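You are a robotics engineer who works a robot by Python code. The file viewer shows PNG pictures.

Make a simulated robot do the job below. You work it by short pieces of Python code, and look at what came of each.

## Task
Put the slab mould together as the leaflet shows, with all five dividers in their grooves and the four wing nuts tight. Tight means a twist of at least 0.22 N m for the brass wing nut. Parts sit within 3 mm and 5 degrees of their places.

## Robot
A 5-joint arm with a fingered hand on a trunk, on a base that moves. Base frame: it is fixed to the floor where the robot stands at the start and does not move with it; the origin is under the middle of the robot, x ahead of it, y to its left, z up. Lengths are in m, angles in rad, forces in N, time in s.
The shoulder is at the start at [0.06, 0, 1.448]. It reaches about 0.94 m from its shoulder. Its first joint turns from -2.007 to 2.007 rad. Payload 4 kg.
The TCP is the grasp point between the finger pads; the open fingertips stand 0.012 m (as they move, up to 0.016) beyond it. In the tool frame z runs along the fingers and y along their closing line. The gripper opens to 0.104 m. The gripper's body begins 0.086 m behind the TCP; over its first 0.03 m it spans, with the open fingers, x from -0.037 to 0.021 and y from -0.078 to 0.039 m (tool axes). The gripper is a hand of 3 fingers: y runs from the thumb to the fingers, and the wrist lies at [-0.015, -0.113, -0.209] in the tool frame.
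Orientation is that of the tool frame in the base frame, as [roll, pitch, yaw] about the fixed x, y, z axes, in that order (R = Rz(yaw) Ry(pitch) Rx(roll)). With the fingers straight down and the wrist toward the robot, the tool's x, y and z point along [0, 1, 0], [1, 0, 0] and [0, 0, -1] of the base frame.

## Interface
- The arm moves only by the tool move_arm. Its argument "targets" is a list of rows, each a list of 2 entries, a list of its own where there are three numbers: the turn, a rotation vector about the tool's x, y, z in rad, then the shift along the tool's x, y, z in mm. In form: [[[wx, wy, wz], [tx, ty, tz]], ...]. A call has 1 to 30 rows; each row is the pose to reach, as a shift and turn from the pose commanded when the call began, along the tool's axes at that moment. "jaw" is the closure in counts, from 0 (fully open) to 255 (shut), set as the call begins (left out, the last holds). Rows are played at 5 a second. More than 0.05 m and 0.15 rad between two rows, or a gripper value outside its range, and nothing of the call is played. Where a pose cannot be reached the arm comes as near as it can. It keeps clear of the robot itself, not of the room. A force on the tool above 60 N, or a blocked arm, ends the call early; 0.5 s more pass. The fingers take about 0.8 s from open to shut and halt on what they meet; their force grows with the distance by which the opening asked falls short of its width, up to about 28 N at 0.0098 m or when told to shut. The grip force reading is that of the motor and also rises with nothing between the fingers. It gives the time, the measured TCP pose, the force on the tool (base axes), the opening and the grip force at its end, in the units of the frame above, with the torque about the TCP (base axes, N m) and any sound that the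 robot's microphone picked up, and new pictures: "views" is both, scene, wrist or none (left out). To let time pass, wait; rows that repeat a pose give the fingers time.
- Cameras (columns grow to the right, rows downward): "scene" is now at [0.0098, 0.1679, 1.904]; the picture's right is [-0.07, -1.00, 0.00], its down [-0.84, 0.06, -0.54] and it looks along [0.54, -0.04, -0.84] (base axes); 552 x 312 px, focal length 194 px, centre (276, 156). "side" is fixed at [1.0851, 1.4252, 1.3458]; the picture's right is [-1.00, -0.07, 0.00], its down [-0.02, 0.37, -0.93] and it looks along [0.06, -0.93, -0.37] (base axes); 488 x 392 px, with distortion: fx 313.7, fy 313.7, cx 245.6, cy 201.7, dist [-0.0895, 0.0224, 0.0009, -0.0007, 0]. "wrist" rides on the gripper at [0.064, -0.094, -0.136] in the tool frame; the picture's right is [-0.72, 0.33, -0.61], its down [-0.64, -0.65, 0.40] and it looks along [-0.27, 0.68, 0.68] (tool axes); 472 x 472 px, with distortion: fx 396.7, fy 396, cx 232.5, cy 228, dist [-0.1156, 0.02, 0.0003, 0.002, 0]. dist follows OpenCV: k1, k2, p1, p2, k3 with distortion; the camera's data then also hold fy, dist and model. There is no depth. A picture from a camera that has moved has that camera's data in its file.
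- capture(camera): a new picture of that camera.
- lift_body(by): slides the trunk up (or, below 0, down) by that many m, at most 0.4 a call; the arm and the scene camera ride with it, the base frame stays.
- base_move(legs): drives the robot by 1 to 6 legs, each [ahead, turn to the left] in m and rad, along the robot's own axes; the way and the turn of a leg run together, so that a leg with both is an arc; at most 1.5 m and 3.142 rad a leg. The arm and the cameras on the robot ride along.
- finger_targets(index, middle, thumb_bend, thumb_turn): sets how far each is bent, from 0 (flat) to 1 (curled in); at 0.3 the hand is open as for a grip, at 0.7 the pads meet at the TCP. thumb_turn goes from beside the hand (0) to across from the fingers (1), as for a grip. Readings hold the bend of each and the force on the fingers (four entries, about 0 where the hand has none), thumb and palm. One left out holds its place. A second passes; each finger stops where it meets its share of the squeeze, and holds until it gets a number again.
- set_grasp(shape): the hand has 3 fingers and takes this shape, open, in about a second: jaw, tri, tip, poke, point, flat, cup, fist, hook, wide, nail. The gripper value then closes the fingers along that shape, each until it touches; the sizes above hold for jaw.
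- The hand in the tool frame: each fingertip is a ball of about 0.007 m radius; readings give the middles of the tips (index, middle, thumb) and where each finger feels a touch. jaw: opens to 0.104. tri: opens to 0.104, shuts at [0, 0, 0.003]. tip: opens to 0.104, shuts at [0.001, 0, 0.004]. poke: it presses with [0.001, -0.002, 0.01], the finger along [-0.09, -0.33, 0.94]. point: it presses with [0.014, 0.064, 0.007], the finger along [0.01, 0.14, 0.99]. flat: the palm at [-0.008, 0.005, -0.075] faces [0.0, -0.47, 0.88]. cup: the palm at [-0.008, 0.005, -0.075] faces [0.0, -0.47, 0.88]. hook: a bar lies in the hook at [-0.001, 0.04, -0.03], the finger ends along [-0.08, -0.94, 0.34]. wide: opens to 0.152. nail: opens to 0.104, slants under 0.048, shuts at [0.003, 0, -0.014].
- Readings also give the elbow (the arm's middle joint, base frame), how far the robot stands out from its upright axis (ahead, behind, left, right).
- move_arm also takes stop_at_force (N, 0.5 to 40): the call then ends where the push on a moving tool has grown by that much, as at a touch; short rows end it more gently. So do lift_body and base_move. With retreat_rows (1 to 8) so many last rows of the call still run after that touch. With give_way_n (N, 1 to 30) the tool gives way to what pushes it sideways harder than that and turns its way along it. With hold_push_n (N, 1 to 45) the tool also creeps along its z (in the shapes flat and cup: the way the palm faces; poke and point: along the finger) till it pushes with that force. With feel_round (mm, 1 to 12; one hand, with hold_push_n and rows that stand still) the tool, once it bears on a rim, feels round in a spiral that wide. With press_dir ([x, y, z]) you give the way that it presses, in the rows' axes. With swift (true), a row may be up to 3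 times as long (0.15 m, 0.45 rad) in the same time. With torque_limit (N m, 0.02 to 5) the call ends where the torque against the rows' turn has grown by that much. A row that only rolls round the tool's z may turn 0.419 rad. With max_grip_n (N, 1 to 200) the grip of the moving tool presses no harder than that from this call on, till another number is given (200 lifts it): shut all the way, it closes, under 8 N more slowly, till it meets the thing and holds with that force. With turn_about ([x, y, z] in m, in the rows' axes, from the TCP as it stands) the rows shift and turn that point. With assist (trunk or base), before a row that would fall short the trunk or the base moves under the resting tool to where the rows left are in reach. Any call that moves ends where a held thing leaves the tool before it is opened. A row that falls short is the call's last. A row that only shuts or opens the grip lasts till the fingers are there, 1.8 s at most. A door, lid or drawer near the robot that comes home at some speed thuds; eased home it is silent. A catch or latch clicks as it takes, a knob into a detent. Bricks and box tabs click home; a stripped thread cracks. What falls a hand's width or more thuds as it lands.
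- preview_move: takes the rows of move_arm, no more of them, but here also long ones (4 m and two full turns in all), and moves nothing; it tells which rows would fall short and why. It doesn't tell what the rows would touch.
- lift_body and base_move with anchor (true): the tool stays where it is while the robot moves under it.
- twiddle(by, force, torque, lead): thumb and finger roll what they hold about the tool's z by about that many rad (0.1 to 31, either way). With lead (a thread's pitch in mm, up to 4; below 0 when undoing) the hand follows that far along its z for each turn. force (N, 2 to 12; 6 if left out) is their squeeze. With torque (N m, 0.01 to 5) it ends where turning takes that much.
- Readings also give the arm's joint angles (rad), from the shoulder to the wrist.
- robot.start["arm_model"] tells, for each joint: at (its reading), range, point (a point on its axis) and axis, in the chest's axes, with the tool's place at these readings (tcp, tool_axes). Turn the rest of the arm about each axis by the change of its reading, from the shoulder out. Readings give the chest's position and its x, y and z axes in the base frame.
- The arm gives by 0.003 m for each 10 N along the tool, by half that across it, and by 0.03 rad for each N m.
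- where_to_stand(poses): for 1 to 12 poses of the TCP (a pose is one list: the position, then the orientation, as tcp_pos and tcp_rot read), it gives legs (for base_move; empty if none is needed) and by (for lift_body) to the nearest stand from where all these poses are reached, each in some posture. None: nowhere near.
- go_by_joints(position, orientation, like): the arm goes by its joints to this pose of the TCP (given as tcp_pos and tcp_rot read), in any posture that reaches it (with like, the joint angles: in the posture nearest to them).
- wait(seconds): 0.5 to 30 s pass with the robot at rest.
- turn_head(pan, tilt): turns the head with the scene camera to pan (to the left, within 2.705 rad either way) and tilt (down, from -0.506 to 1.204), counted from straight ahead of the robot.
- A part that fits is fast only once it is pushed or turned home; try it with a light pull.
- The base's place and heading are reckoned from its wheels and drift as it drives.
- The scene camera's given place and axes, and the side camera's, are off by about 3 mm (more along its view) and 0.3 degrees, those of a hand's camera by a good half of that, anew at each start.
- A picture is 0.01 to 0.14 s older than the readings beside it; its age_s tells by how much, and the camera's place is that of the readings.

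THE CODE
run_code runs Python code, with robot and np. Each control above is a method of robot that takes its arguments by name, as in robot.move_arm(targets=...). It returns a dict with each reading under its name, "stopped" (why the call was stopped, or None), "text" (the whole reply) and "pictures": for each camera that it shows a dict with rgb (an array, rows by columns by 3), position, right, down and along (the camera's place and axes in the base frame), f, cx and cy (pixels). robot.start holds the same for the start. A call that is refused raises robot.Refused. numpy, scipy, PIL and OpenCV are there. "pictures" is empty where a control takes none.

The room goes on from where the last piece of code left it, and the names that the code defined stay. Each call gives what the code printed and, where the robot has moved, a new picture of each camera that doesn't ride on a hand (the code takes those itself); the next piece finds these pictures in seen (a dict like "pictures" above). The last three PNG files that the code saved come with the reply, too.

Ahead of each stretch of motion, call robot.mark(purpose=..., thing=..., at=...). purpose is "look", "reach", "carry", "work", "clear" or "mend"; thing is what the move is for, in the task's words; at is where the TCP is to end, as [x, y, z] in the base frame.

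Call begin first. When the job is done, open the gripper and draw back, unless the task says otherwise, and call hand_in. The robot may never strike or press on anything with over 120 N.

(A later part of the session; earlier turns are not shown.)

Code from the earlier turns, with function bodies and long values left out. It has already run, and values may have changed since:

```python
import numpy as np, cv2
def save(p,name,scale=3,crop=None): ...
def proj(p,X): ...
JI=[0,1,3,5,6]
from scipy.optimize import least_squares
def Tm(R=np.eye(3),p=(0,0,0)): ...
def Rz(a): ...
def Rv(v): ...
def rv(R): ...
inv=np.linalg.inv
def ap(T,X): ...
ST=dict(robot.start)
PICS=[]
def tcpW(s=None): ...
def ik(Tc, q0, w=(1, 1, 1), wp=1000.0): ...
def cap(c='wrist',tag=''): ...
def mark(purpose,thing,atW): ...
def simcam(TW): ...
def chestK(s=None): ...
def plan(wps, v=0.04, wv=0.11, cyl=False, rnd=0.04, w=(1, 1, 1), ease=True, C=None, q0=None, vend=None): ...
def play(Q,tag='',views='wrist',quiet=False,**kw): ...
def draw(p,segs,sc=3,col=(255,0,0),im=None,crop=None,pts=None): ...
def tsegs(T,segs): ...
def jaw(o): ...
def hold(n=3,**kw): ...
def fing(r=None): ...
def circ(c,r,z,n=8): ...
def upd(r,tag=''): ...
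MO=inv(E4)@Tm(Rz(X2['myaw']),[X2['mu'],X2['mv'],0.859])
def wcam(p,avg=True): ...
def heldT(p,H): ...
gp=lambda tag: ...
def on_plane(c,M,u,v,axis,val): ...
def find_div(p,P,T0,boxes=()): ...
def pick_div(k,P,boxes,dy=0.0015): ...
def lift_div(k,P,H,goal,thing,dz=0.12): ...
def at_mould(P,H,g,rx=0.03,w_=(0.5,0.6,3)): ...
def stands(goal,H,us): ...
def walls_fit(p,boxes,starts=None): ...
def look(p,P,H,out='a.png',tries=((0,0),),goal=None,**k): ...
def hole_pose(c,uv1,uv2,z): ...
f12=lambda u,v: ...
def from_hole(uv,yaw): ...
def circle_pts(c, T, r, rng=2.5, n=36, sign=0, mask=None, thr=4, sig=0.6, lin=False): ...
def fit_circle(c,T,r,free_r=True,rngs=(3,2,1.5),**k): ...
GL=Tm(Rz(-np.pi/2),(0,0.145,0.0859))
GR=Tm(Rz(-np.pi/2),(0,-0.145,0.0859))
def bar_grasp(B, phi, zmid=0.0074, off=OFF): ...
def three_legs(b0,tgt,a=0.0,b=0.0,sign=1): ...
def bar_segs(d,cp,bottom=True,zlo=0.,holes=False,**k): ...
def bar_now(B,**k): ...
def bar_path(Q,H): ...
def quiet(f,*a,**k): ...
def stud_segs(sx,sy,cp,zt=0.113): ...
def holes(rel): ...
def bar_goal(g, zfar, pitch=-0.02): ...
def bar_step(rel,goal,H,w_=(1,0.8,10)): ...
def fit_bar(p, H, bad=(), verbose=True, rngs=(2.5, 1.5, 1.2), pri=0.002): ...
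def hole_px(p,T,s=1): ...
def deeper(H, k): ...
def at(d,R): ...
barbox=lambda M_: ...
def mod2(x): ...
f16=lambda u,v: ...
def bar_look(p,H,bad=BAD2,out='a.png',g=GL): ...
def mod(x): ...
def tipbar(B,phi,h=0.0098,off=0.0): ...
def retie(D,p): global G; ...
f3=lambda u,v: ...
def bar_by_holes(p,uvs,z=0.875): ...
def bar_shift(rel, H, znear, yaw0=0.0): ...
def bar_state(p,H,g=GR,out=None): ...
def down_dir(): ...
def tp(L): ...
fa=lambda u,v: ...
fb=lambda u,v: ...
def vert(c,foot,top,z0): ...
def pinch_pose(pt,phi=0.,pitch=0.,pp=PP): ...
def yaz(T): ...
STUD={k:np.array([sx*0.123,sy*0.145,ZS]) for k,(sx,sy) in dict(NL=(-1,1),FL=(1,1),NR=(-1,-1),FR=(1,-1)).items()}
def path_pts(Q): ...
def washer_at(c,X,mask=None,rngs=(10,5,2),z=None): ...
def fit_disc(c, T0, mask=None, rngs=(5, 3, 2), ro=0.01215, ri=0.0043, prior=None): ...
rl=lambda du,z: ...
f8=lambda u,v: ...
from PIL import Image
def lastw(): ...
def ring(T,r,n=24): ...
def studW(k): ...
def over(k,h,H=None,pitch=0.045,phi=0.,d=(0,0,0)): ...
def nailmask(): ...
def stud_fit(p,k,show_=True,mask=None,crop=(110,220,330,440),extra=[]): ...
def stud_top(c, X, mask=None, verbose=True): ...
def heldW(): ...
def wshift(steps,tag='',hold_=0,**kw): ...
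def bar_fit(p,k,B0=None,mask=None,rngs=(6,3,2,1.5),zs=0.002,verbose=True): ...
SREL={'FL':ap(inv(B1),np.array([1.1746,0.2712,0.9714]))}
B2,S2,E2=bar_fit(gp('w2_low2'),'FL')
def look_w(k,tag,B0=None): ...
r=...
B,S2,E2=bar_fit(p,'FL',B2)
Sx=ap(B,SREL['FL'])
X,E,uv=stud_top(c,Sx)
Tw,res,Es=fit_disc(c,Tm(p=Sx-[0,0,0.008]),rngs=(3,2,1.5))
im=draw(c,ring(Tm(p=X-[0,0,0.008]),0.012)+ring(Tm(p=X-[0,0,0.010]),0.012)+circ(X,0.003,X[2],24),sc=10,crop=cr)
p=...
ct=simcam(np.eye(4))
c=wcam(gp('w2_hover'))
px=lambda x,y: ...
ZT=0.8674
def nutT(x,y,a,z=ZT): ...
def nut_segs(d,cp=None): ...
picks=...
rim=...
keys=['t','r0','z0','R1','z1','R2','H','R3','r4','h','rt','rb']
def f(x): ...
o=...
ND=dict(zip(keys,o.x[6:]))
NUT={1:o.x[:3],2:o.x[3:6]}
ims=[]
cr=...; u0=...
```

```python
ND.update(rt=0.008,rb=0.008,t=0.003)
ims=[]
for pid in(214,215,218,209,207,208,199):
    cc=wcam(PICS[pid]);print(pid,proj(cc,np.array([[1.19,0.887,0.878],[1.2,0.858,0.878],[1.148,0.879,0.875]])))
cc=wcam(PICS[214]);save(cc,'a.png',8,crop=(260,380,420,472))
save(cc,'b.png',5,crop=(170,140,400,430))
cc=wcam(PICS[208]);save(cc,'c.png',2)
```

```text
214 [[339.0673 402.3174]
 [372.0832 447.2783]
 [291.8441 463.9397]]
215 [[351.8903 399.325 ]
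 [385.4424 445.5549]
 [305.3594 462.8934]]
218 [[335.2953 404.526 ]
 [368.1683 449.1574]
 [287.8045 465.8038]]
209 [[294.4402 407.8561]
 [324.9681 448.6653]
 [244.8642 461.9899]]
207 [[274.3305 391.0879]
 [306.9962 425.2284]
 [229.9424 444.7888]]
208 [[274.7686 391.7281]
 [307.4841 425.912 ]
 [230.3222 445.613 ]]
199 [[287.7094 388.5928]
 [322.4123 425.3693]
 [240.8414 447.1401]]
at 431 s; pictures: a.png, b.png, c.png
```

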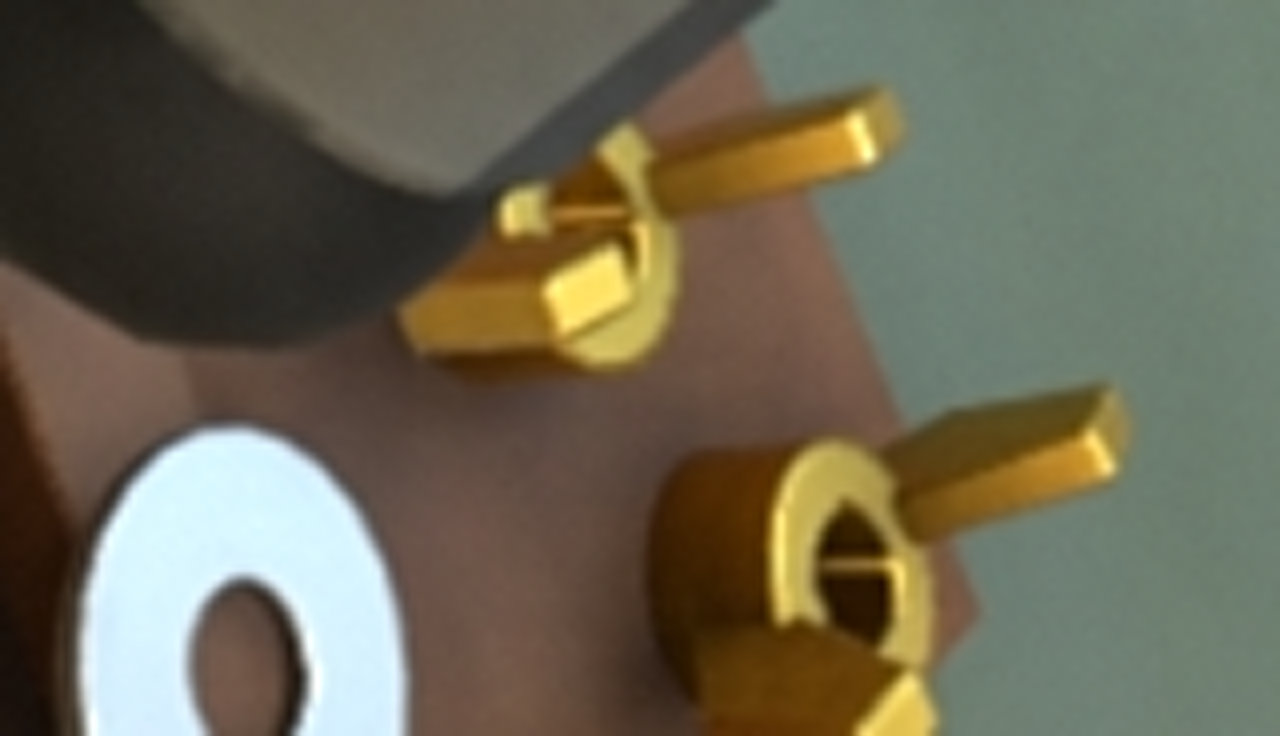

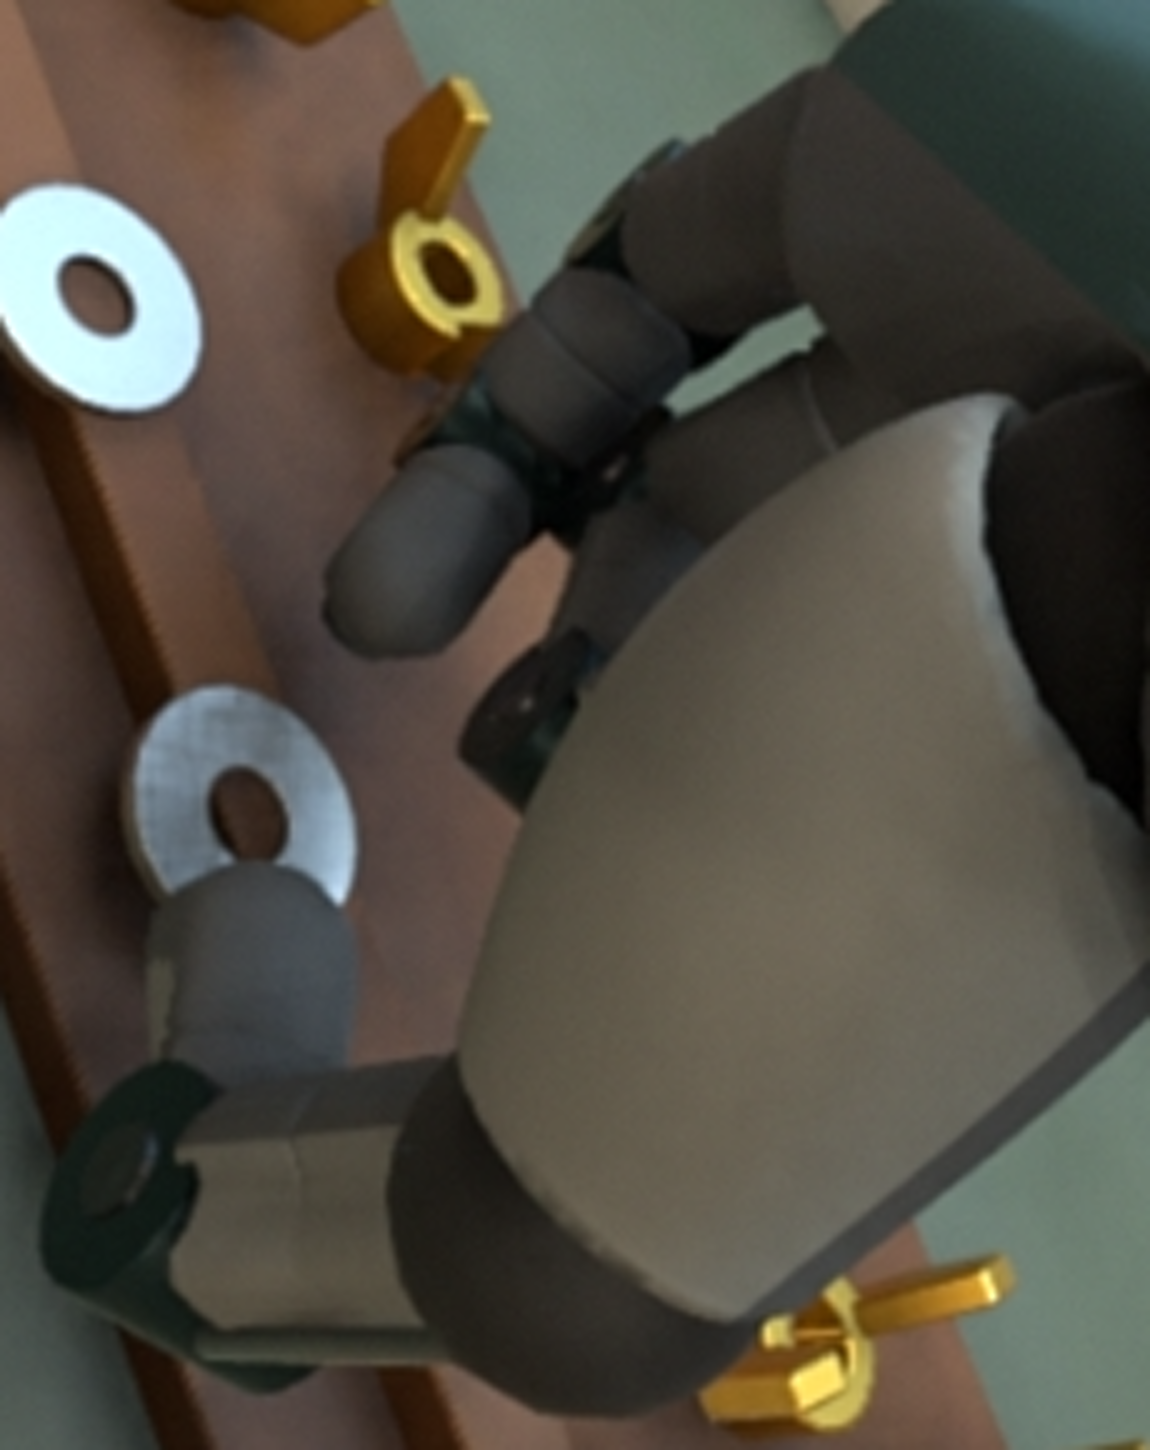

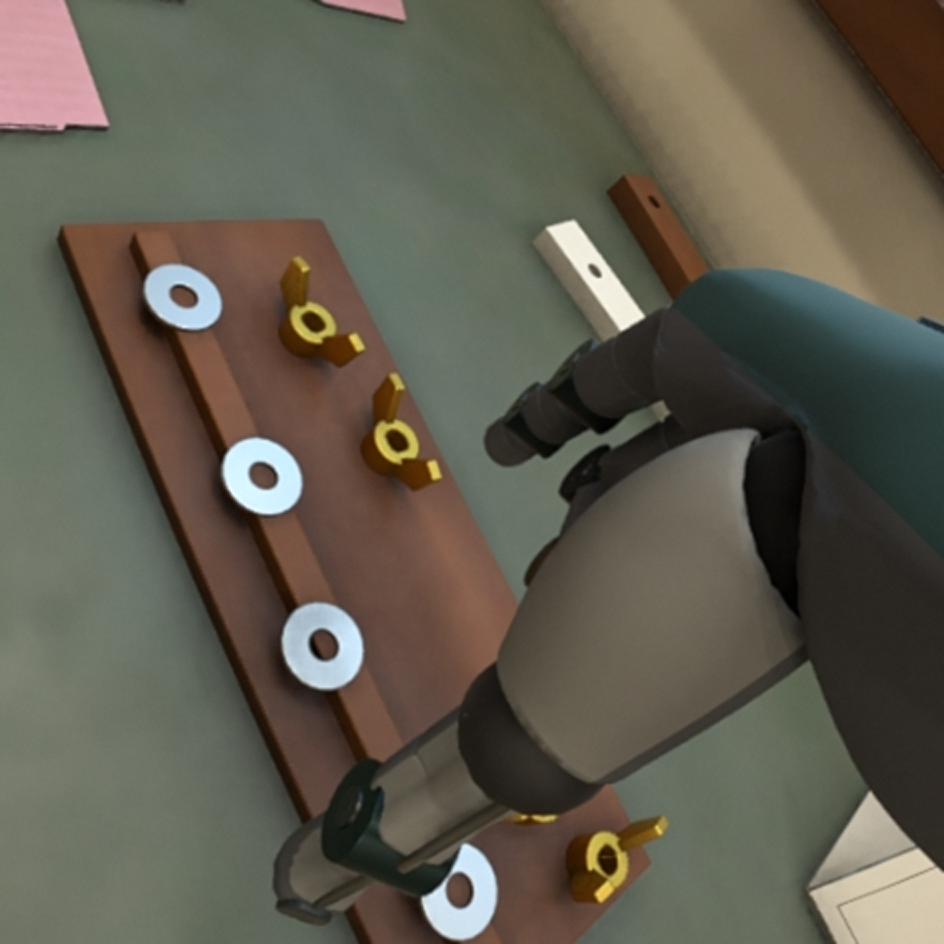

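```python
c=wcam(PICS[214]);px2=lambda x,y:np.array([260+(x+.5)/8-.5,380+(y+.5)/8-.5])
def nut_pick(c,picks,x0):
    def f(x):
        T=nutT(*x);return np.concatenate([proj(c,ap(T,P))[0]-uv for P,uv in picks])
    o=least_squares(f,x0,x_scale=[1e-3,1e-3,.05]);print(o.x,np.abs(o.fun).max());return o.x
H_,h_=ND['H'],ND['h']
NUT[3]=nut_pick(c,[([-ND['R3'],0,H_],px2(622,268)),([-ND['R2'],0,H_],px2(553,315)),([ND['R3'],0,H_],px2(865,137)),([ND['R2'],0,H_],px2(893,110)),([0,0,h_],px2(597,235))],[1.19,.887,0])
NUT[4]=nut_pick(c,[([-ND['R3'],0,H_],px2(922,695)),([ND['R3'],0,H_],px2(1098,453)),([ND['R2'],0,H_],px2(1120,415)),([0,0,h_],px2(853,575))],[1.2,.858,0])
im=draw(c,tsegs(nutT(*NUT[3]),nut_segs(ND))+tsegs(nutT(*NUT[4]),nut_segs(ND)),sc=8,crop=(260,380,420,472));Image.fromarray(im).save('a.png')
px3=lambda x,y:np.array([170+(x+.5)/5-.5,140+(y+.5)/5-.5])
for nm,uv,xx in [('tip',(405,585),0.0022),('dip',(490,455),0.004),('pip',(640,280),0.007),('m_dip',(535,720),-0.010),('m_pip',(650,490),-0.012)]:
    print(nm,on_plane(ct,Tm(p=[xx,0,0]),*px3(*uv),0,0)+[xx,0,0])
# washers
for i,X in enumerate([(1.152,1.067),(1.1505,1.004),(1.145,.954),(1.148,.879)]):
    out=[]
    for pid in(207,208,209,214,215,218):
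        cc=wcam(PICS[pid]);o=washer_at(cc,np.r_[X,0.8748],rngs=(8,4,2))
        if o and abs(o[1]-0.0121)<0.0005: out.append(np.r_[o[0][:2],o[1]])
    print(i,np.round(out,4).tolist())
```

```text
[ 1.1844  0.8866 -0.1441] 1.1176232068115723
[1.1941 0.8587 0.0154] 0.9217761627235177
tip [ 0.0022  0.0215 -0.0113]
dip [ 0.004   0.0324 -0.0205]
pip [ 0.007   0.0414 -0.0398]
m_dip [-0.01    0.0109 -0.0204]
m_pip [-0.012   0.0409 -0.0235]
0 [[1.1528, 1.0688, 0.0122], [1.1527, 1.0685, 0.0122], [1.153, 1.0687, 0.0122], [1.1535, 1.0684, 0.0123], [1.1544, 1.068, 0.0123], [1.1489, 1.0681, 0.0123]]
1 [[1.1512, 1.0056, 0.0123], [1.1511, 1.0054, 0.0122], [1.1514, 1.0058, 0.0121], [1.1516, 1.005, 0.0122], [1.1528, 1.0045, 0.0123], [1.148, 1.0045, 0.0122]]
2 [[1.1448, 0.9541, 0.0122], [1.1447, 0.954, 0.0121], [1.1451, 0.9545, 0.0121], [1.1449, 0.9535, 0.0122], [1.1464, 0.9528, 0.0122]]
3 [[1.148, 0.8794, 0.0122], [1.1479, 0.8796, 0.0121], [1.1483, 0.8803, 0.0121], [1.1477, 0.8793, 0.0122], [1.1495, 0.8777, 0.0122], [1.1459, 0.8776, 0.0123]]
at 431 s; pictures: a.png
```

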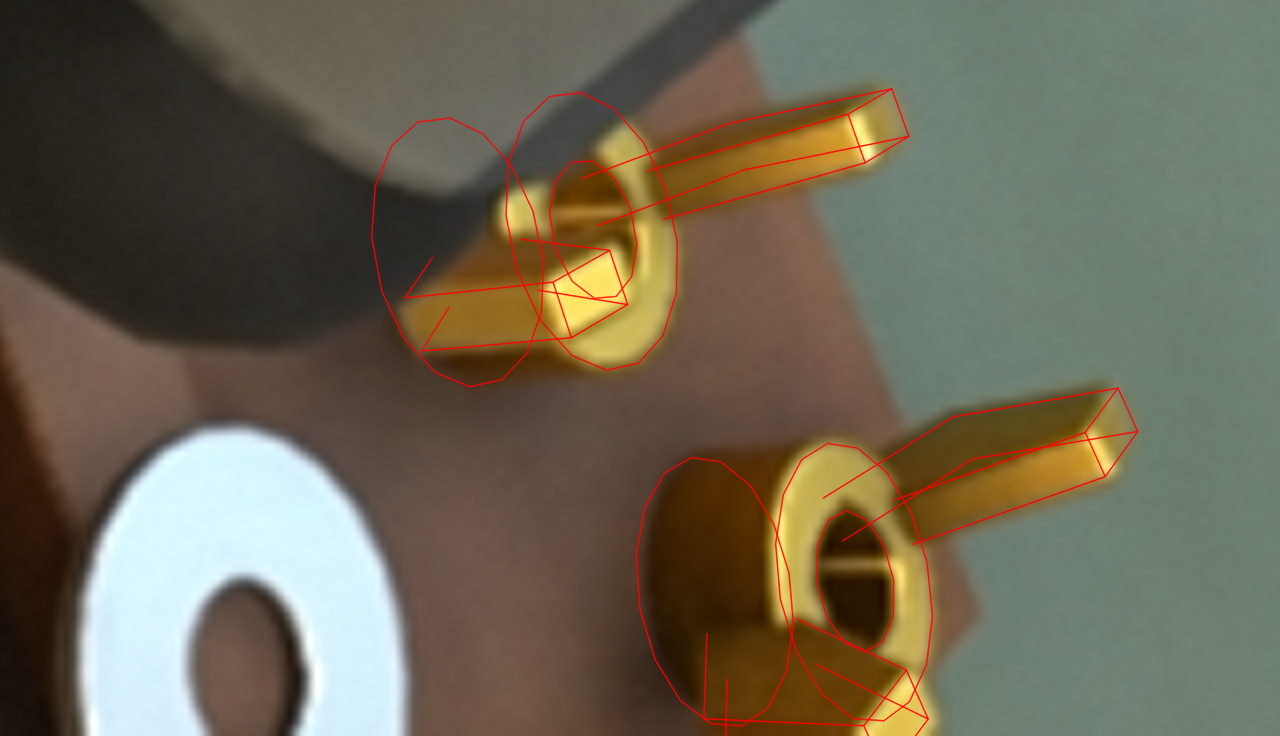

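```python
for nm,uv,xx in [('dip',(435,430),0.011),('pip',(610,215),0.014),('m_dip',(505,715),-0.003),('m_pip',(610,475),-0.004),('t_ip',(120,1165),0.013)]:
    print(nm,on_plane(ct,Tm(p=[xx,0,0]),*px3(*uv),0,0)+[xx,0,0])
def nut_pts(d=ND):
    P=[]
    for a,b in nut_segs(d): P+=list(np.linspace(a,b,6))
    for z in np.linspace(0,d['h'],4):
        for a in np.arange(16)*np.pi/8: P.append([.008*np.cos(a),.008*np.sin(a),z])
    return np.array(P)
NPTS=nut_pts()
CAPS=[((0.0022,0.0209,-0.0138),(0.004,0.034,-0.020),0.0075),((0.004,0.034,-0.020),(0.006,0.047,-0.036),0.009),((0.006,0.047,-0.036),(0.007,0.035,-0.07),0.0095),
      ((-0.010,0.003,-0.031),(-0.011,0.028,-0.034),0.009),((0.0023,-0.0213,-0.0144),(0.003,-0.042,-0.026),0.008),((0.003,-0.042,-0.026),(0.0,-0.045,-0.06),0.012)]
def capd(P,caps=CAPS):
    out=[]
    for a,b,r_ in caps:
        a,b=np.array(a),np.array(b);t=np.clip((P-a)@(b-a)/((b-a)@(b-a)),0,1);out.append((np.linalg.norm(P-a-t[:,None]*(b-a),axis=1)-r_).min())
    return np.array(out)
WASH={0:np.array([1.1527,1.0685,0.8748]),1:np.array([1.1513,1.0053,0.8748]),3:np.array([1.148,0.8793,0.8748])}
GP=np.array([0.0022,-0.0005,-0.0095])
PW=np.concatenate([ap(nutT(*NUT[n]),NPTS) for n in NUT])
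for i in (1,0,3):
    for phi in (-0.3,-0.2,-0.1,0,0.1,0.2,0.3):
        try:
            T=pinch_pose(WASH[i],phi,0.03,GP);q,e,er=ik(inv(chestK())@T,np.array(ST['joint angles']))
            print(i,phi,'az %.2f'%yaz(T),np.round(capd(ap(inv(T),PW))*1000,1),q[JI],'%.4f'%e)
        except Exception as ex: print(i,phi,ex)
```

```text
dip [ 0.011   0.0279 -0.0222]
pip [ 0.014   0.0405 -0.043 ]
m_dip [-0.003   0.0033 -0.0266]
m_pip [-0.004   0.0326 -0.0283]
t_ip [ 0.013  -0.0478 -0.0277]
1 -0.3 az 1.09 [17.1 15.5 20.  19.8 45.2 58.5] [-1.0216  1.1865  1.3599 -0.1357 -0.4583] 0.0000
1 -0.2 az 0.97 [14.1 12.4 16.  16.3 46.6 60.8] [-1.0143  1.1896  1.3383 -0.0871 -0.313 ] 0.0000
1 -0.1 az 0.84 [12.6  9.7 11.8 14.8 48.  63.2] [-1.0069  1.1917  1.3278 -0.0601 -0.1589] 0.0000
1 0 az 0.71 [10.3  4.8  6.6 12.8 49.3 65.1] [-0.9996  1.192   1.3303 -0.0564  0.0001] 0.0000
1 0.1 az 0.58 [ 8.3  2.1  4.8 11.9 50.4 66.6] [-0.993   1.1906  1.3454 -0.0765  0.159 ] 0.0000
1 0.2 az 0.45 [ 9.   3.4  5.9 10.2 51.4 67.8] [-0.9873  1.1886  1.3706 -0.1185  0.3131] 0.0000
1 0.3 az 0.33 [ 7.3  1.6  4.4  6.4 52.1 68.8] [-0.9828  1.1878  1.4023 -0.1795  0.4585] 0.0000
0 -0.3 az 1.16 [26.3 32.5 45.5 19.1 32.8 44.5] [-1.0848  1.2943  1.1077  0.0087 -0.4583] 0.0000
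0 -0.2 az 1.04 [23.4 28.2 40.3 15.1 34.5 46.7] [-1.078   1.3013  1.0797  0.0597 -0.313 ] 0.0000
0 -0.1 az 0.91 [20.3 23.5 34.5 10.6 36.3 49. ] [-1.071   1.3054  1.066   0.0881 -0.1589] 0.0000
0 0 az 0.77 [17.  18.5 28.4  5.9 38.  51.3] [-1.0642  1.3051  1.0693  0.0914  0.0001] 0.0000
0 0.1 az 0.64 [13.4 13.3 22.   1.5 39.6 53.4] [-1.058   1.3008  1.0889  0.0697  0.159 ] 0.0000
0 0.2 az 0.51 [ 9.1  8.2 16.1 -1.  41.  55.4] [-1.0527  1.2942  1.1216  0.025   0.3131] 0.0000
0 0.3 az 0.40 [ 4.6  3.1 11.3 -2.5 42.2 57. ] [-1.0484  1.2877  1.1621 -0.0391  0.4585] 0.0000
3 -0.3 az 0.94 [ 2.5 10.2 25.4  3.6 32.3 45.2] [-0.8697  1.0515  1.7135 -0.3544 -0.4583] 0.0000
3 -0.2 az 0.82 [-0.5  7.4 22.5  2.6 32.7 47.2] [-0.8614  1.0504  1.6974 -0.307  -0.3129] 0.0000
3 -0.1 az 0.69 [-3.7  4.5 19.1  2.5 32.9 49.3] [-0.853   1.0506  1.6896 -0.2807 -0.1589] 0.0000
3 0 az 0.56 [-6.9  0.6 16.6  3.7 33.1 49.5] [-0.8448  1.0514  1.6914 -0.277   0.0001] 0.0000
3 0.1 az 0.42 [-6.5 -2.3 11.1  6.8 33.2 49.5] [-0.8373  1.0531  1.7026 -0.2963  0.1591] 0.0000
3 0.2 az 0.29 [-6.9 -2.1  5.9  2.4 33.2 49.5] [-0.8309  1.0565  1.7214 -0.3371  0.3131] 0.0000
3 0.3 az 0.17 [-3.7 -0.6  4.3 -2.  33.1 49.5] [-0.8258  1.0627  1.745  -0.397   0.4585] 0.0000
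at 431 s; pictures: none, as the robot has not moved
```

```python
CAPS[3]=((-0.010,0.003,-0.028),(-0.011,0.031,-0.029),0.0085)
GP=np.array([0.0022,-0.0005,-0.0085])
def to_tray(X,phi,h=0.022,tag='hov',pitch=0.03,gp_=None,**kw):
    gp_=GP if gp_ is None else gp_
    T0=tcpW();P0=ap(T0,gp_)
    wps=[pinch_pose((P0[0],P0[1]+0.01,max(P0[2]+0.015,1.025)),0,pitch,gp_),pinch_pose((1.13,0.45,1.03),0,pitch,gp_),pinch_pose((X[0]-0.005,0.75,1.0),phi*0.6,pitch,gp_),pinch_pose(X+[0,0,h+0.05],phi,pitch,gp_),pinch_pose(X+[0,0,h],phi,pitch,gp_)]
    Q=plan(wps,v=0.04,rnd=0.06);P=path_pts(Q);print(len(Q),'min z over mould',P[P[:,1]<0.36][:,2].min(),'z over block',P[(P[:,1]>0.68)&(P[:,1]<0.84)][:,2].min())
    return play(Q,tag,**kw)
def see_washer(i,tag):
    p=cap('wrist',tag);c=wcam(p);o=washer_at(c,WASH[i],mask=nailmask_o(),rngs=(8,4,2));Th=heldT(p,np.eye(4))
    print('washer',o[0],'r',o[1],'res',o[2],'in tool',ap(inv(Th),o[0]))
    u0=proj(c,o[0])[0].astype(int)
    im=draw(c,circ(o[0],0.012,o[0][2],24),sc=2);Image.fromarray(im).save('a.png')
    return o[0],Th
def nailmask_o():
    m=np.zeros((472,472),np.uint8);cv2.fillPoly(m,[np.array([(330,120),(280,180),(235,250),(235,272),(262,300),(245,318),(215,308),(197,325),(196,345),(175,370),(180,400),(240,415),(300,430),(330,400),(472,472),(472,140),(380,130)],np.int32)],1);return m>0
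mark('reach','washer',pinch_pose(WASH[1],-0.04,0.03,GP)[:3,3])
r=to_tray(WASH[1],-0.04,tag='w1_hov',views=None)
X,Th=see_washer(1,'w1_hov')
```

```text
24 min z over mould 0.9892999999999987 z over block 0.9745491279356711
t 436.5 stop None | tcpW [1.1504 1.005  0.8899] y [0.7225 0.6908 0.0286] z [ 0.0469 -0.0077 -0.9989] | F [-0.1822 -0.1296 -0.3   ] M [ 0.0198  0.0031 -0.01  ] open 0.0268 grip 0.2 | q [-1.004  1.133  1.365 -0.031 -0.059] base [ 0.586   0.5631 -0.2874] chest z 1.2484
   >> ["joints allow a turn about the tool's z of: [0.0, 0.0]"]
washer [1.1474 1.0032 0.8748] r 0.012122549303967906 res 5.143507731663558e-05 in tool [ 0.002  -0.0041  0.016 ]
at 436 s; pictures: scene, side, a.png
```

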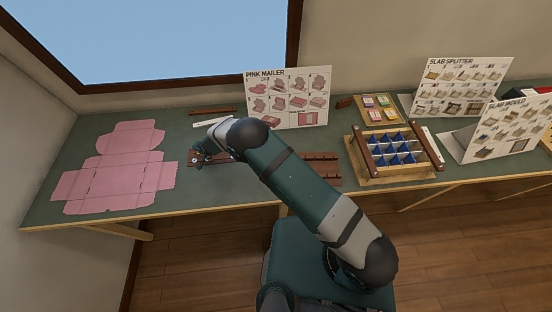

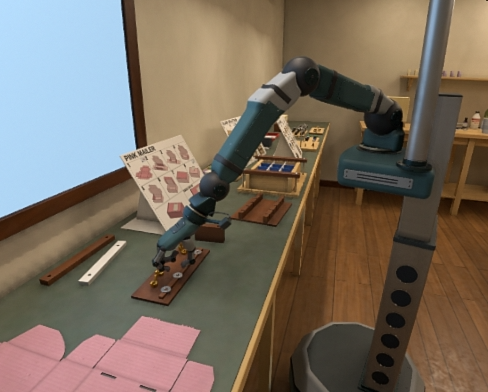

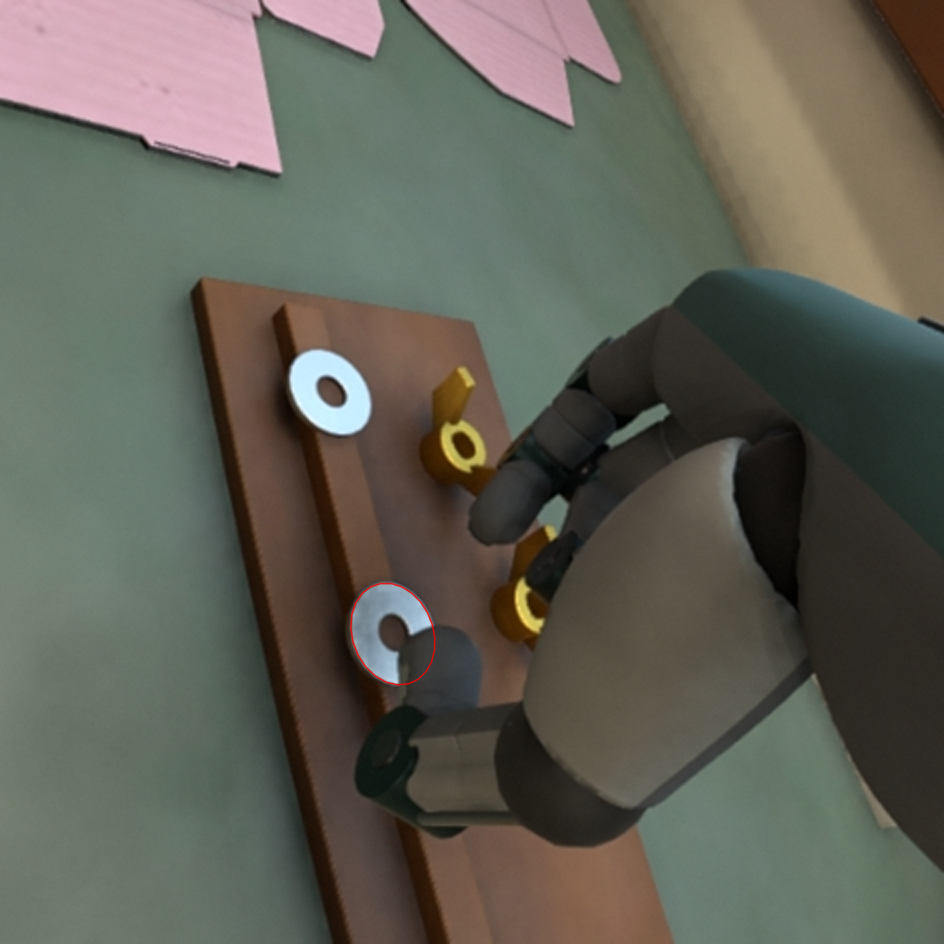

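```python
GPV=np.array([0.0011,0.0008,-0.0082])
def down_on(X,Th,tag,gpv=None,**kw):
    d=X-ap(Th,GPV if gpv is None else gpv);print('d',d)
    r=wshift([(d*[0.8,0.8,0.35],1),(d*[1,1,0.7],1),(d*[1,1,0.9],1),(d,1)],tag,hold_=1,views=None,**kw);fing(r);return r
def check_w(X,tag):
    p=cap('wrist',tag);c=wcam(p);Th=heldT(p,np.eye(4))
    o=washer_at(c,X,mask=nailmask_o(),rngs=(8,4,2))
    print('washer',o[0],'r',o[1],'in tool',ap(inv(Th),o[0]))
    Tw,res,Es=fit_disc(c,Tm(p=o[0]),rngs=(3,2));print('disc in tool',ap(inv(Th),Tw[:3,3]),'n',Tw[:3,2],res)
    im=draw(c,ring(Tw,0.0121)+ring(Tw,0.0043),sc=4,crop=(150,200,350,420));Image.fromarray(im).save('a.png')
    return o[0],Th,Tw
r=down_on(X,Th,'w1_down')
X,Th,Tw=check_w(X,'w1_down')
```

```text
d [-0.003  -0.0029 -0.0243]
t 437.6 stop None | tcpW [1.1468 1.0015 0.8671] y [0.7225 0.6908 0.0286] z [ 0.0469 -0.0077 -0.9989] | F [ 0.0308 -0.1976 -1.    ] M [ 0.0198  0.0031 -0.04  ] open 0.0268 grip 0.0 | q [-1.004  1.185  1.346 -0.065 -0.059] base [ 0.586   0.5631 -0.2874] chest z 1.2484
   >> ["joints allow a turn about the tool's z of: [0.0, 0.0]"]
bend [0.71, 0.93, 0.5, 1.0] ff [0.0, 0.0, 0.1, 0.0, 0.0, 0.0] tips [[0.0018, 0.0211, -0.0135], [-0.009, -0.0036, -0.048], [0.0015, -0.0209, -0.0148]] touch None
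washer [1.147  1.003  0.8748] r 0.01218992310424392 in tool [ 0.001   0.0007 -0.008 ]
disc in tool [ 0.0009  0.0009 -0.0078] n [-0.0112 -0.0158  0.9998] 0.12167724001694094
at 438 s; pictures: scene, side, a.png
```

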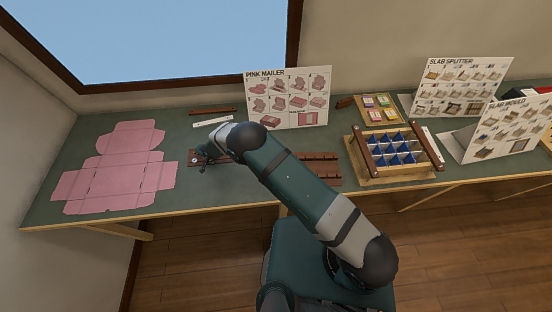

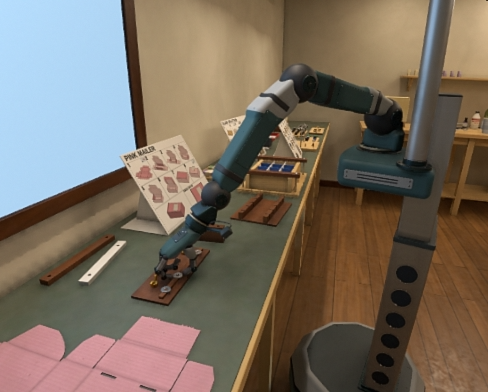

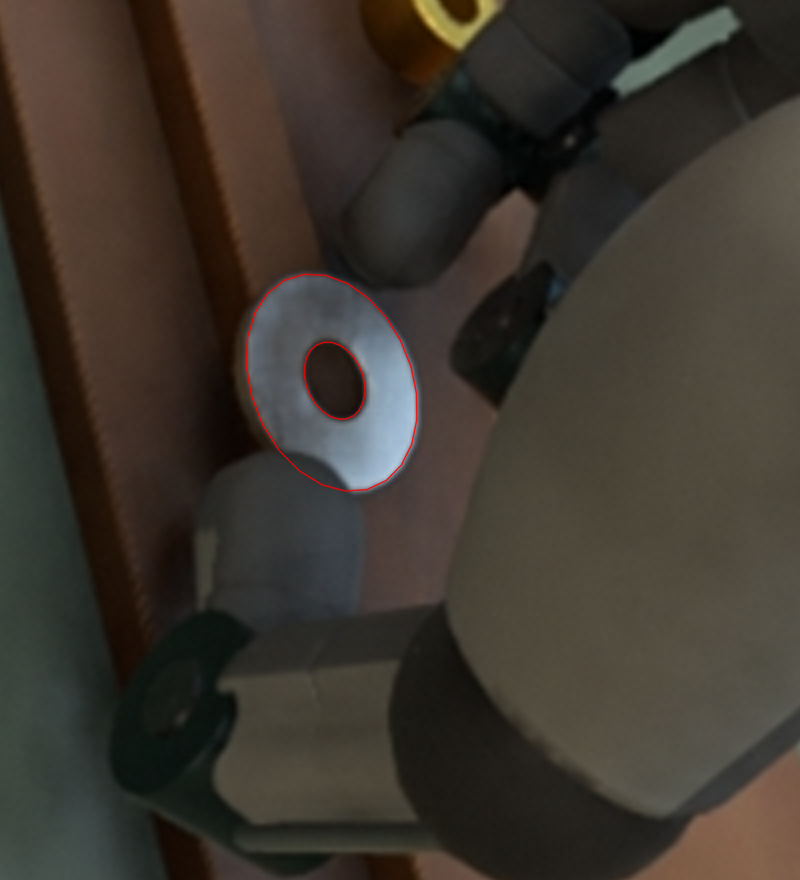

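```python
def close_lift(k,tag):
    r=hold(5,tag=tag+'_grip',jaw=255,max_grip_n=5,views=None);fing(r)
    if not r.get('touch') or r['opening']<0.012: print('no grip');return False
    mark('carry','washer',over(k,-0.007)[:3,3])
    r=wshift([((0,0,0.004),2),((0,0,0.012),1),((0,0,0.02),1)],tag+'_lift',views=None);fing(r)
    p=cap('wrist',tag+'_lift');c=wcam(p);Th=heldT(p,np.eye(4))
    Tw,res,Es=fit_disc(c,Th@Tm(Rv([np.pi,0,0]),[0.001,0.0005,-0.0056]),rngs=(6,3,2));print('disc in tool',ap(inv(Th),Tw[:3,3]),'n tool',Th[:3,:3].T@Tw[:3,2],res)
    im=draw(c,ring(Tw,0.0121)+ring(Tw,0.0043),sc=4,crop=(150,200,350,420));Image.fromarray(im).save('a.png')
    return inv(Th)@Tw
Hh=close_lift('NL','w1')
```

```text
t 439.2 stop None | tcpW [1.147  1.0014 0.8675] y [0.7225 0.6908 0.0286] z [ 0.0469 -0.0077 -0.9989] | F [-0.4106  0.0372 -0.1   ] M [ 0.0083  0.0114 -0.07  ] open 0.0196 grip 3.1 | q [-1.004  1.183  1.346 -0.063 -0.059] base [ 0.586   0.5631 -0.2874] chest z 1.2484
   >> ['mean force: [0.17, 0.11, 0.4]', 'touch: [[0.0045, 0.0105, -0.0087], -, [-0.0013, -0.0116, -0.0092]]', "joints allow a turn about the tool's z of: [0.0, 0.0]"]
bend [0.73, 0.97, 0.5, 1.0] ff [2.4, 0.0, 0.0, 0.0, 2.2, 0.0] tips [[0.0034, 0.0161, -0.0143], [-0.0088, -0.0042, -0.0529], [0.0038, -0.0185, -0.0151]] touch [[0.0045, 0.0105, -0.0087], None, [-0.0013, -0.0116, -0.0092]]
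t 440.5 stop None | tcpW [1.1498 1.0008 0.8864] y [0.7219 0.6915 0.0276] z [ 0.0462 -0.0084 -0.9989] | F [-0.1206 -0.5248 -0.7   ] M [-0.0083 -0.0114  0.04  ] open 0.0156 grip 3.2 | q [-1.002  1.136  1.375 -0.047 -0.061] base [ 0.586   0.5631 -0.2874] chest z 1.2484
   >> ['touch: [[-0.0003, 0.0101, -0.0088], -, [0.0016, -0.0124, -0.0095]]', "joints allow a turn about the tool's z of: [0.0, 0.0]"]
bend [0.73, 0.97, 0.5, 1.0] ff [2.8, 0.1, 0.1, 0.1, 3.5, 0.1] tips [[0.0033, 0.0136, -0.0132], [-0.0087, -0.0044, -0.053], [0.0023, -0.0172, -0.0148]] touch [[-0.0003, 0.0101, -0.0088], None, [0.0016, -0.0124, -0.0095]]
disc in tool [-0.0033  0.0004 -0.0059] n tool [-0.0006 -0.0311 -0.9993] 0.10103752038615865
at 440 s; pictures: scene, side, a.png
```

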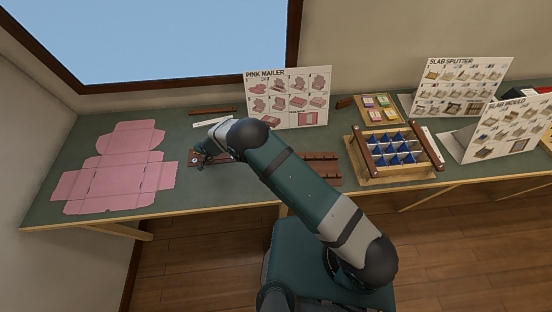

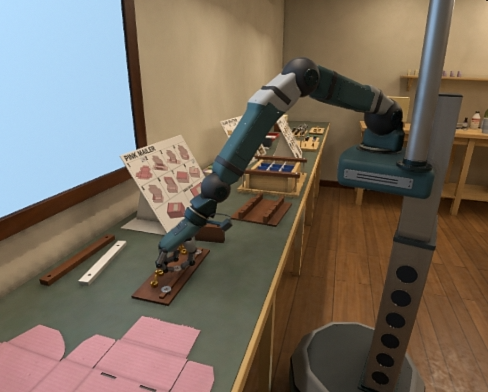

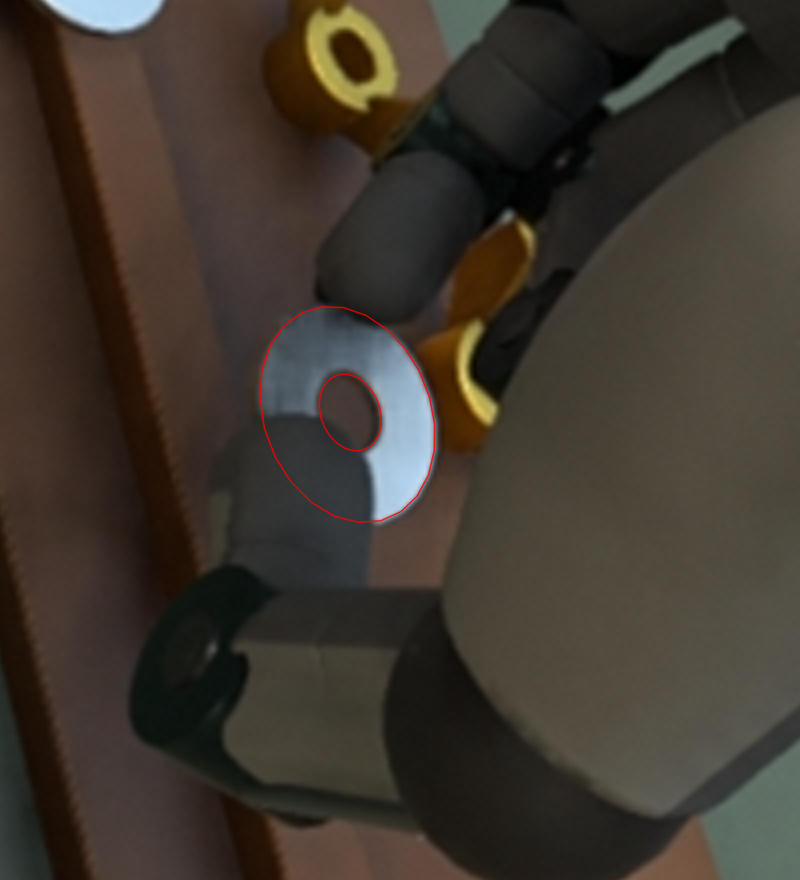

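```python
def held_now(tag,H0):
    p=cap('wrist',tag);c=wcam(p);Th=heldT(p,np.eye(4))
    Tw,res,Es=fit_disc(c,Th@H0,rngs=(4,3,2));Hn=inv(Th)@Tw;print('disc in tool',Hn[:3,3],'n tool',Hn[:3,2],res)
    im=draw(c,ring(Tw,0.0121)+ring(Tw,0.0043),sc=4,crop=(150,200,350,420));Image.fromarray(im).save('a.png');return Hn
r=upd(robot.wait(seconds=1.0));fing(r)
Hh=held_now('w1_chk',Hh)
```

```text
bend [0.73, 0.97, 0.5, 1.0] ff [3.9, 0.1, 0.0, 0.0, 5.5, 0.0] tips [[0.0033, 0.0136, -0.0132], [-0.0087, -0.0044, -0.053], [0.0031, -0.0165, -0.0139]] touch [[-0.0005, 0.009, -0.0093], None, [0.0005, -0.0119, -0.0083]]
disc in tool [-0.0032 -0.0001 -0.006 ] n tool [-0.0112 -0.0463 -0.9989] 0.08553544640371724
at 441 s; pictures: scene, side, a.png
```

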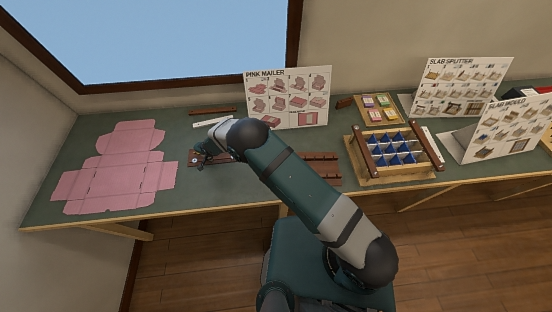

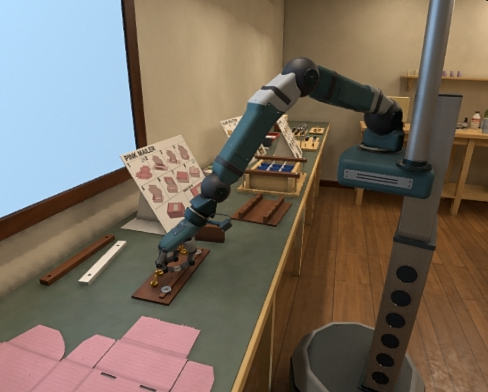

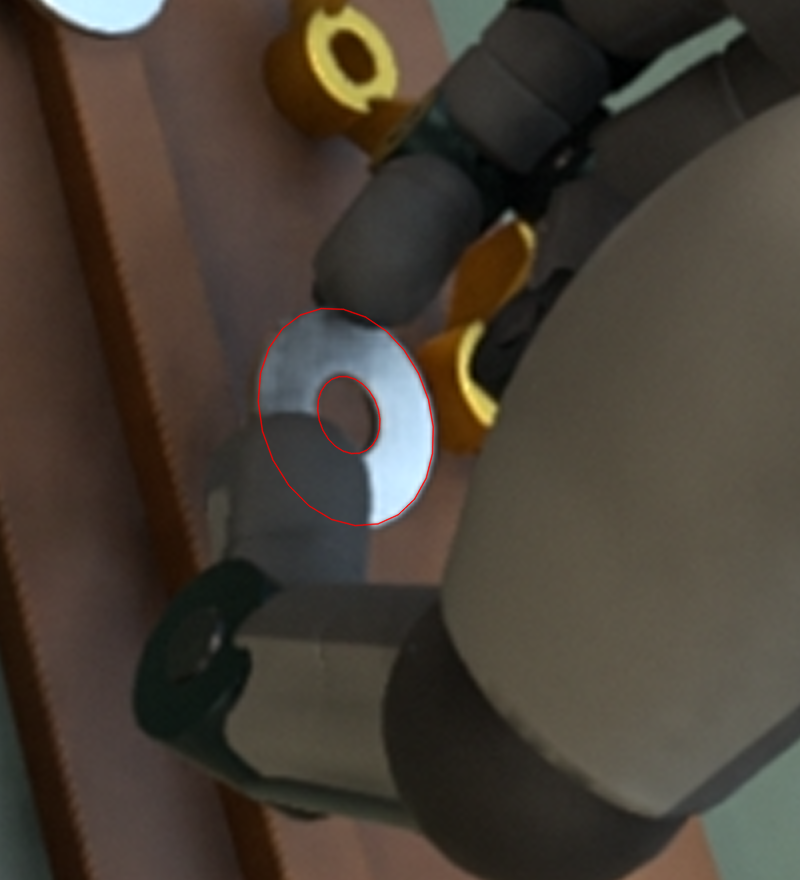

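```python
VC=np.array([0.0012,-0.0019,-0.0026])
HWV=Hh[:3,3].copy();HW=HWV+VC
def to_stud(k,h=0.028,tag='over',pitch=0.0,H=None,hi=0.055,phi=0.,**kw):
    H=HW if H is None else H;P0=ap(tcpW(),H);S=studW(k)
    wps=[pinch_pose((P0[0],P0[1]-0.008,0.965),0,pitch,H),pinch_pose((1.13 if k[0]=='F' else 1.09,0.70,1.02),0,pitch,H),pinch_pose((1.15 if k[0]=='F' else 1.03,0.42,1.03),phi*.5,pitch,H),over(k,hi,H,pitch,phi),over(k,h,H,pitch,phi)]
    Q=plan(wps,v=0.04,rnd=0.06);P=path_pts(Q);print(len(Q),'z over block',P[(P[:,1]>0.68)&(P[:,1]<0.84)][:,2].min(),'J4max',max(q[3] for q in Q))
    return play(Q,tag,**kw)
def see_stud(k,tag,mask=None):
    p=cap('wrist',tag);c=wcam(p);B,S2,E2=bar_fit(p,k,mask=mask)
    S0=ap(B,ap(inv(MO@(GL if k[1]=='L' else GR)),ap(MO,STUD[k])));S0[2]=ap(B,[0,0,0.025])[2] if False else ap(B,np.r_[ap(inv(B),S0)[:2],0.025])[2]
    X,E,uv=stud_top(c,S0,mask=nailmask() if mask is None else mask)
    oo=fit_circle(c,Tm(p=X),0.003,free_r=False,rngs=(1.5,1),sign=-1,n=24,thr=3)
    if oo: print('disc',oo[0])
    SREL[k]=ap(inv(B),X);print('rel',SREL[k])
    u0=proj(c,X)[0].astype(int);cr=(max(0,u0[0]-50),u0[1]-70,max(0,u0[0]-50)+130,min(472,u0[1]+50))
    im=draw(c,circ(X,0.003,X[2],24)+S2,sc=8,crop=cr,pts=E);Image.fromarray(im).save('a.png');save(c,'b.png',2)
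    return B,X
r=to_stud('NL',tag='w1_over',pitch=0.0,views=None);fing(r)
Hh=held_now('w1_over0',Hh)
B,X=see_stud('NL','w1_over')
print('held-stud',heldW()-X)
```

```text
25 z over block 0.9884852417329668 J4max 2.5444718548415755
t 446.7 stop None | tcpW [0.9306 0.2765 0.9874] y [ 0.7066 -0.7077  0.0006] z [ 0.0011  0.0003 -1.    ] | F [ 0.0218  0.5094 -0.9   ] M [-0.0296 -0.0046  0.02  ] open 0.0097 grip 2.8 | q [ 0.499  0.443  2.517 -0.464  0.   ] base [ 0.586   0.5631 -0.2874] chest z 1.2484
   >> ['touch: [[-0.0006, 0.0071, -0.0093], -, [0.0016, -0.0111, -0.0064]]', "joints allow a turn about the tool's z of: [0.0, 0.0]"]
bend [0.74, 0.98, 0.5, 1.0] ff [6.3, 0.1, 0.0, 0.1, 6.2, 0.0] tips [[0.0028, 0.0111, -0.0127], [-0.009, -0.0042, -0.055], [0.003, -0.0151, -0.0144]] touch [[-0.0006, 0.0071, -0.0093], None, [0.0016, -0.0111, -0.0064]]
disc in tool [-0.0086  0.0024 -0.0019] n tool [ 0.1197 -0.035  -0.9922] 0.20941708169753842
n [348] median |res| 0.08 px x=0.0011(0.0001) y=-0.0003(0.0001) z=0.0004(0.0002) rz=0.0003(0.0003)
stud [0.9289 0.2797 0.9713] n 12 res 0.05 grow -0.30
rel [-0.0022 -0.1242  0.025 ]
held-stud [-0.0004 -0.0035  0.0256]
at 447 s; pictures: scene, side, a.png, b.png
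```

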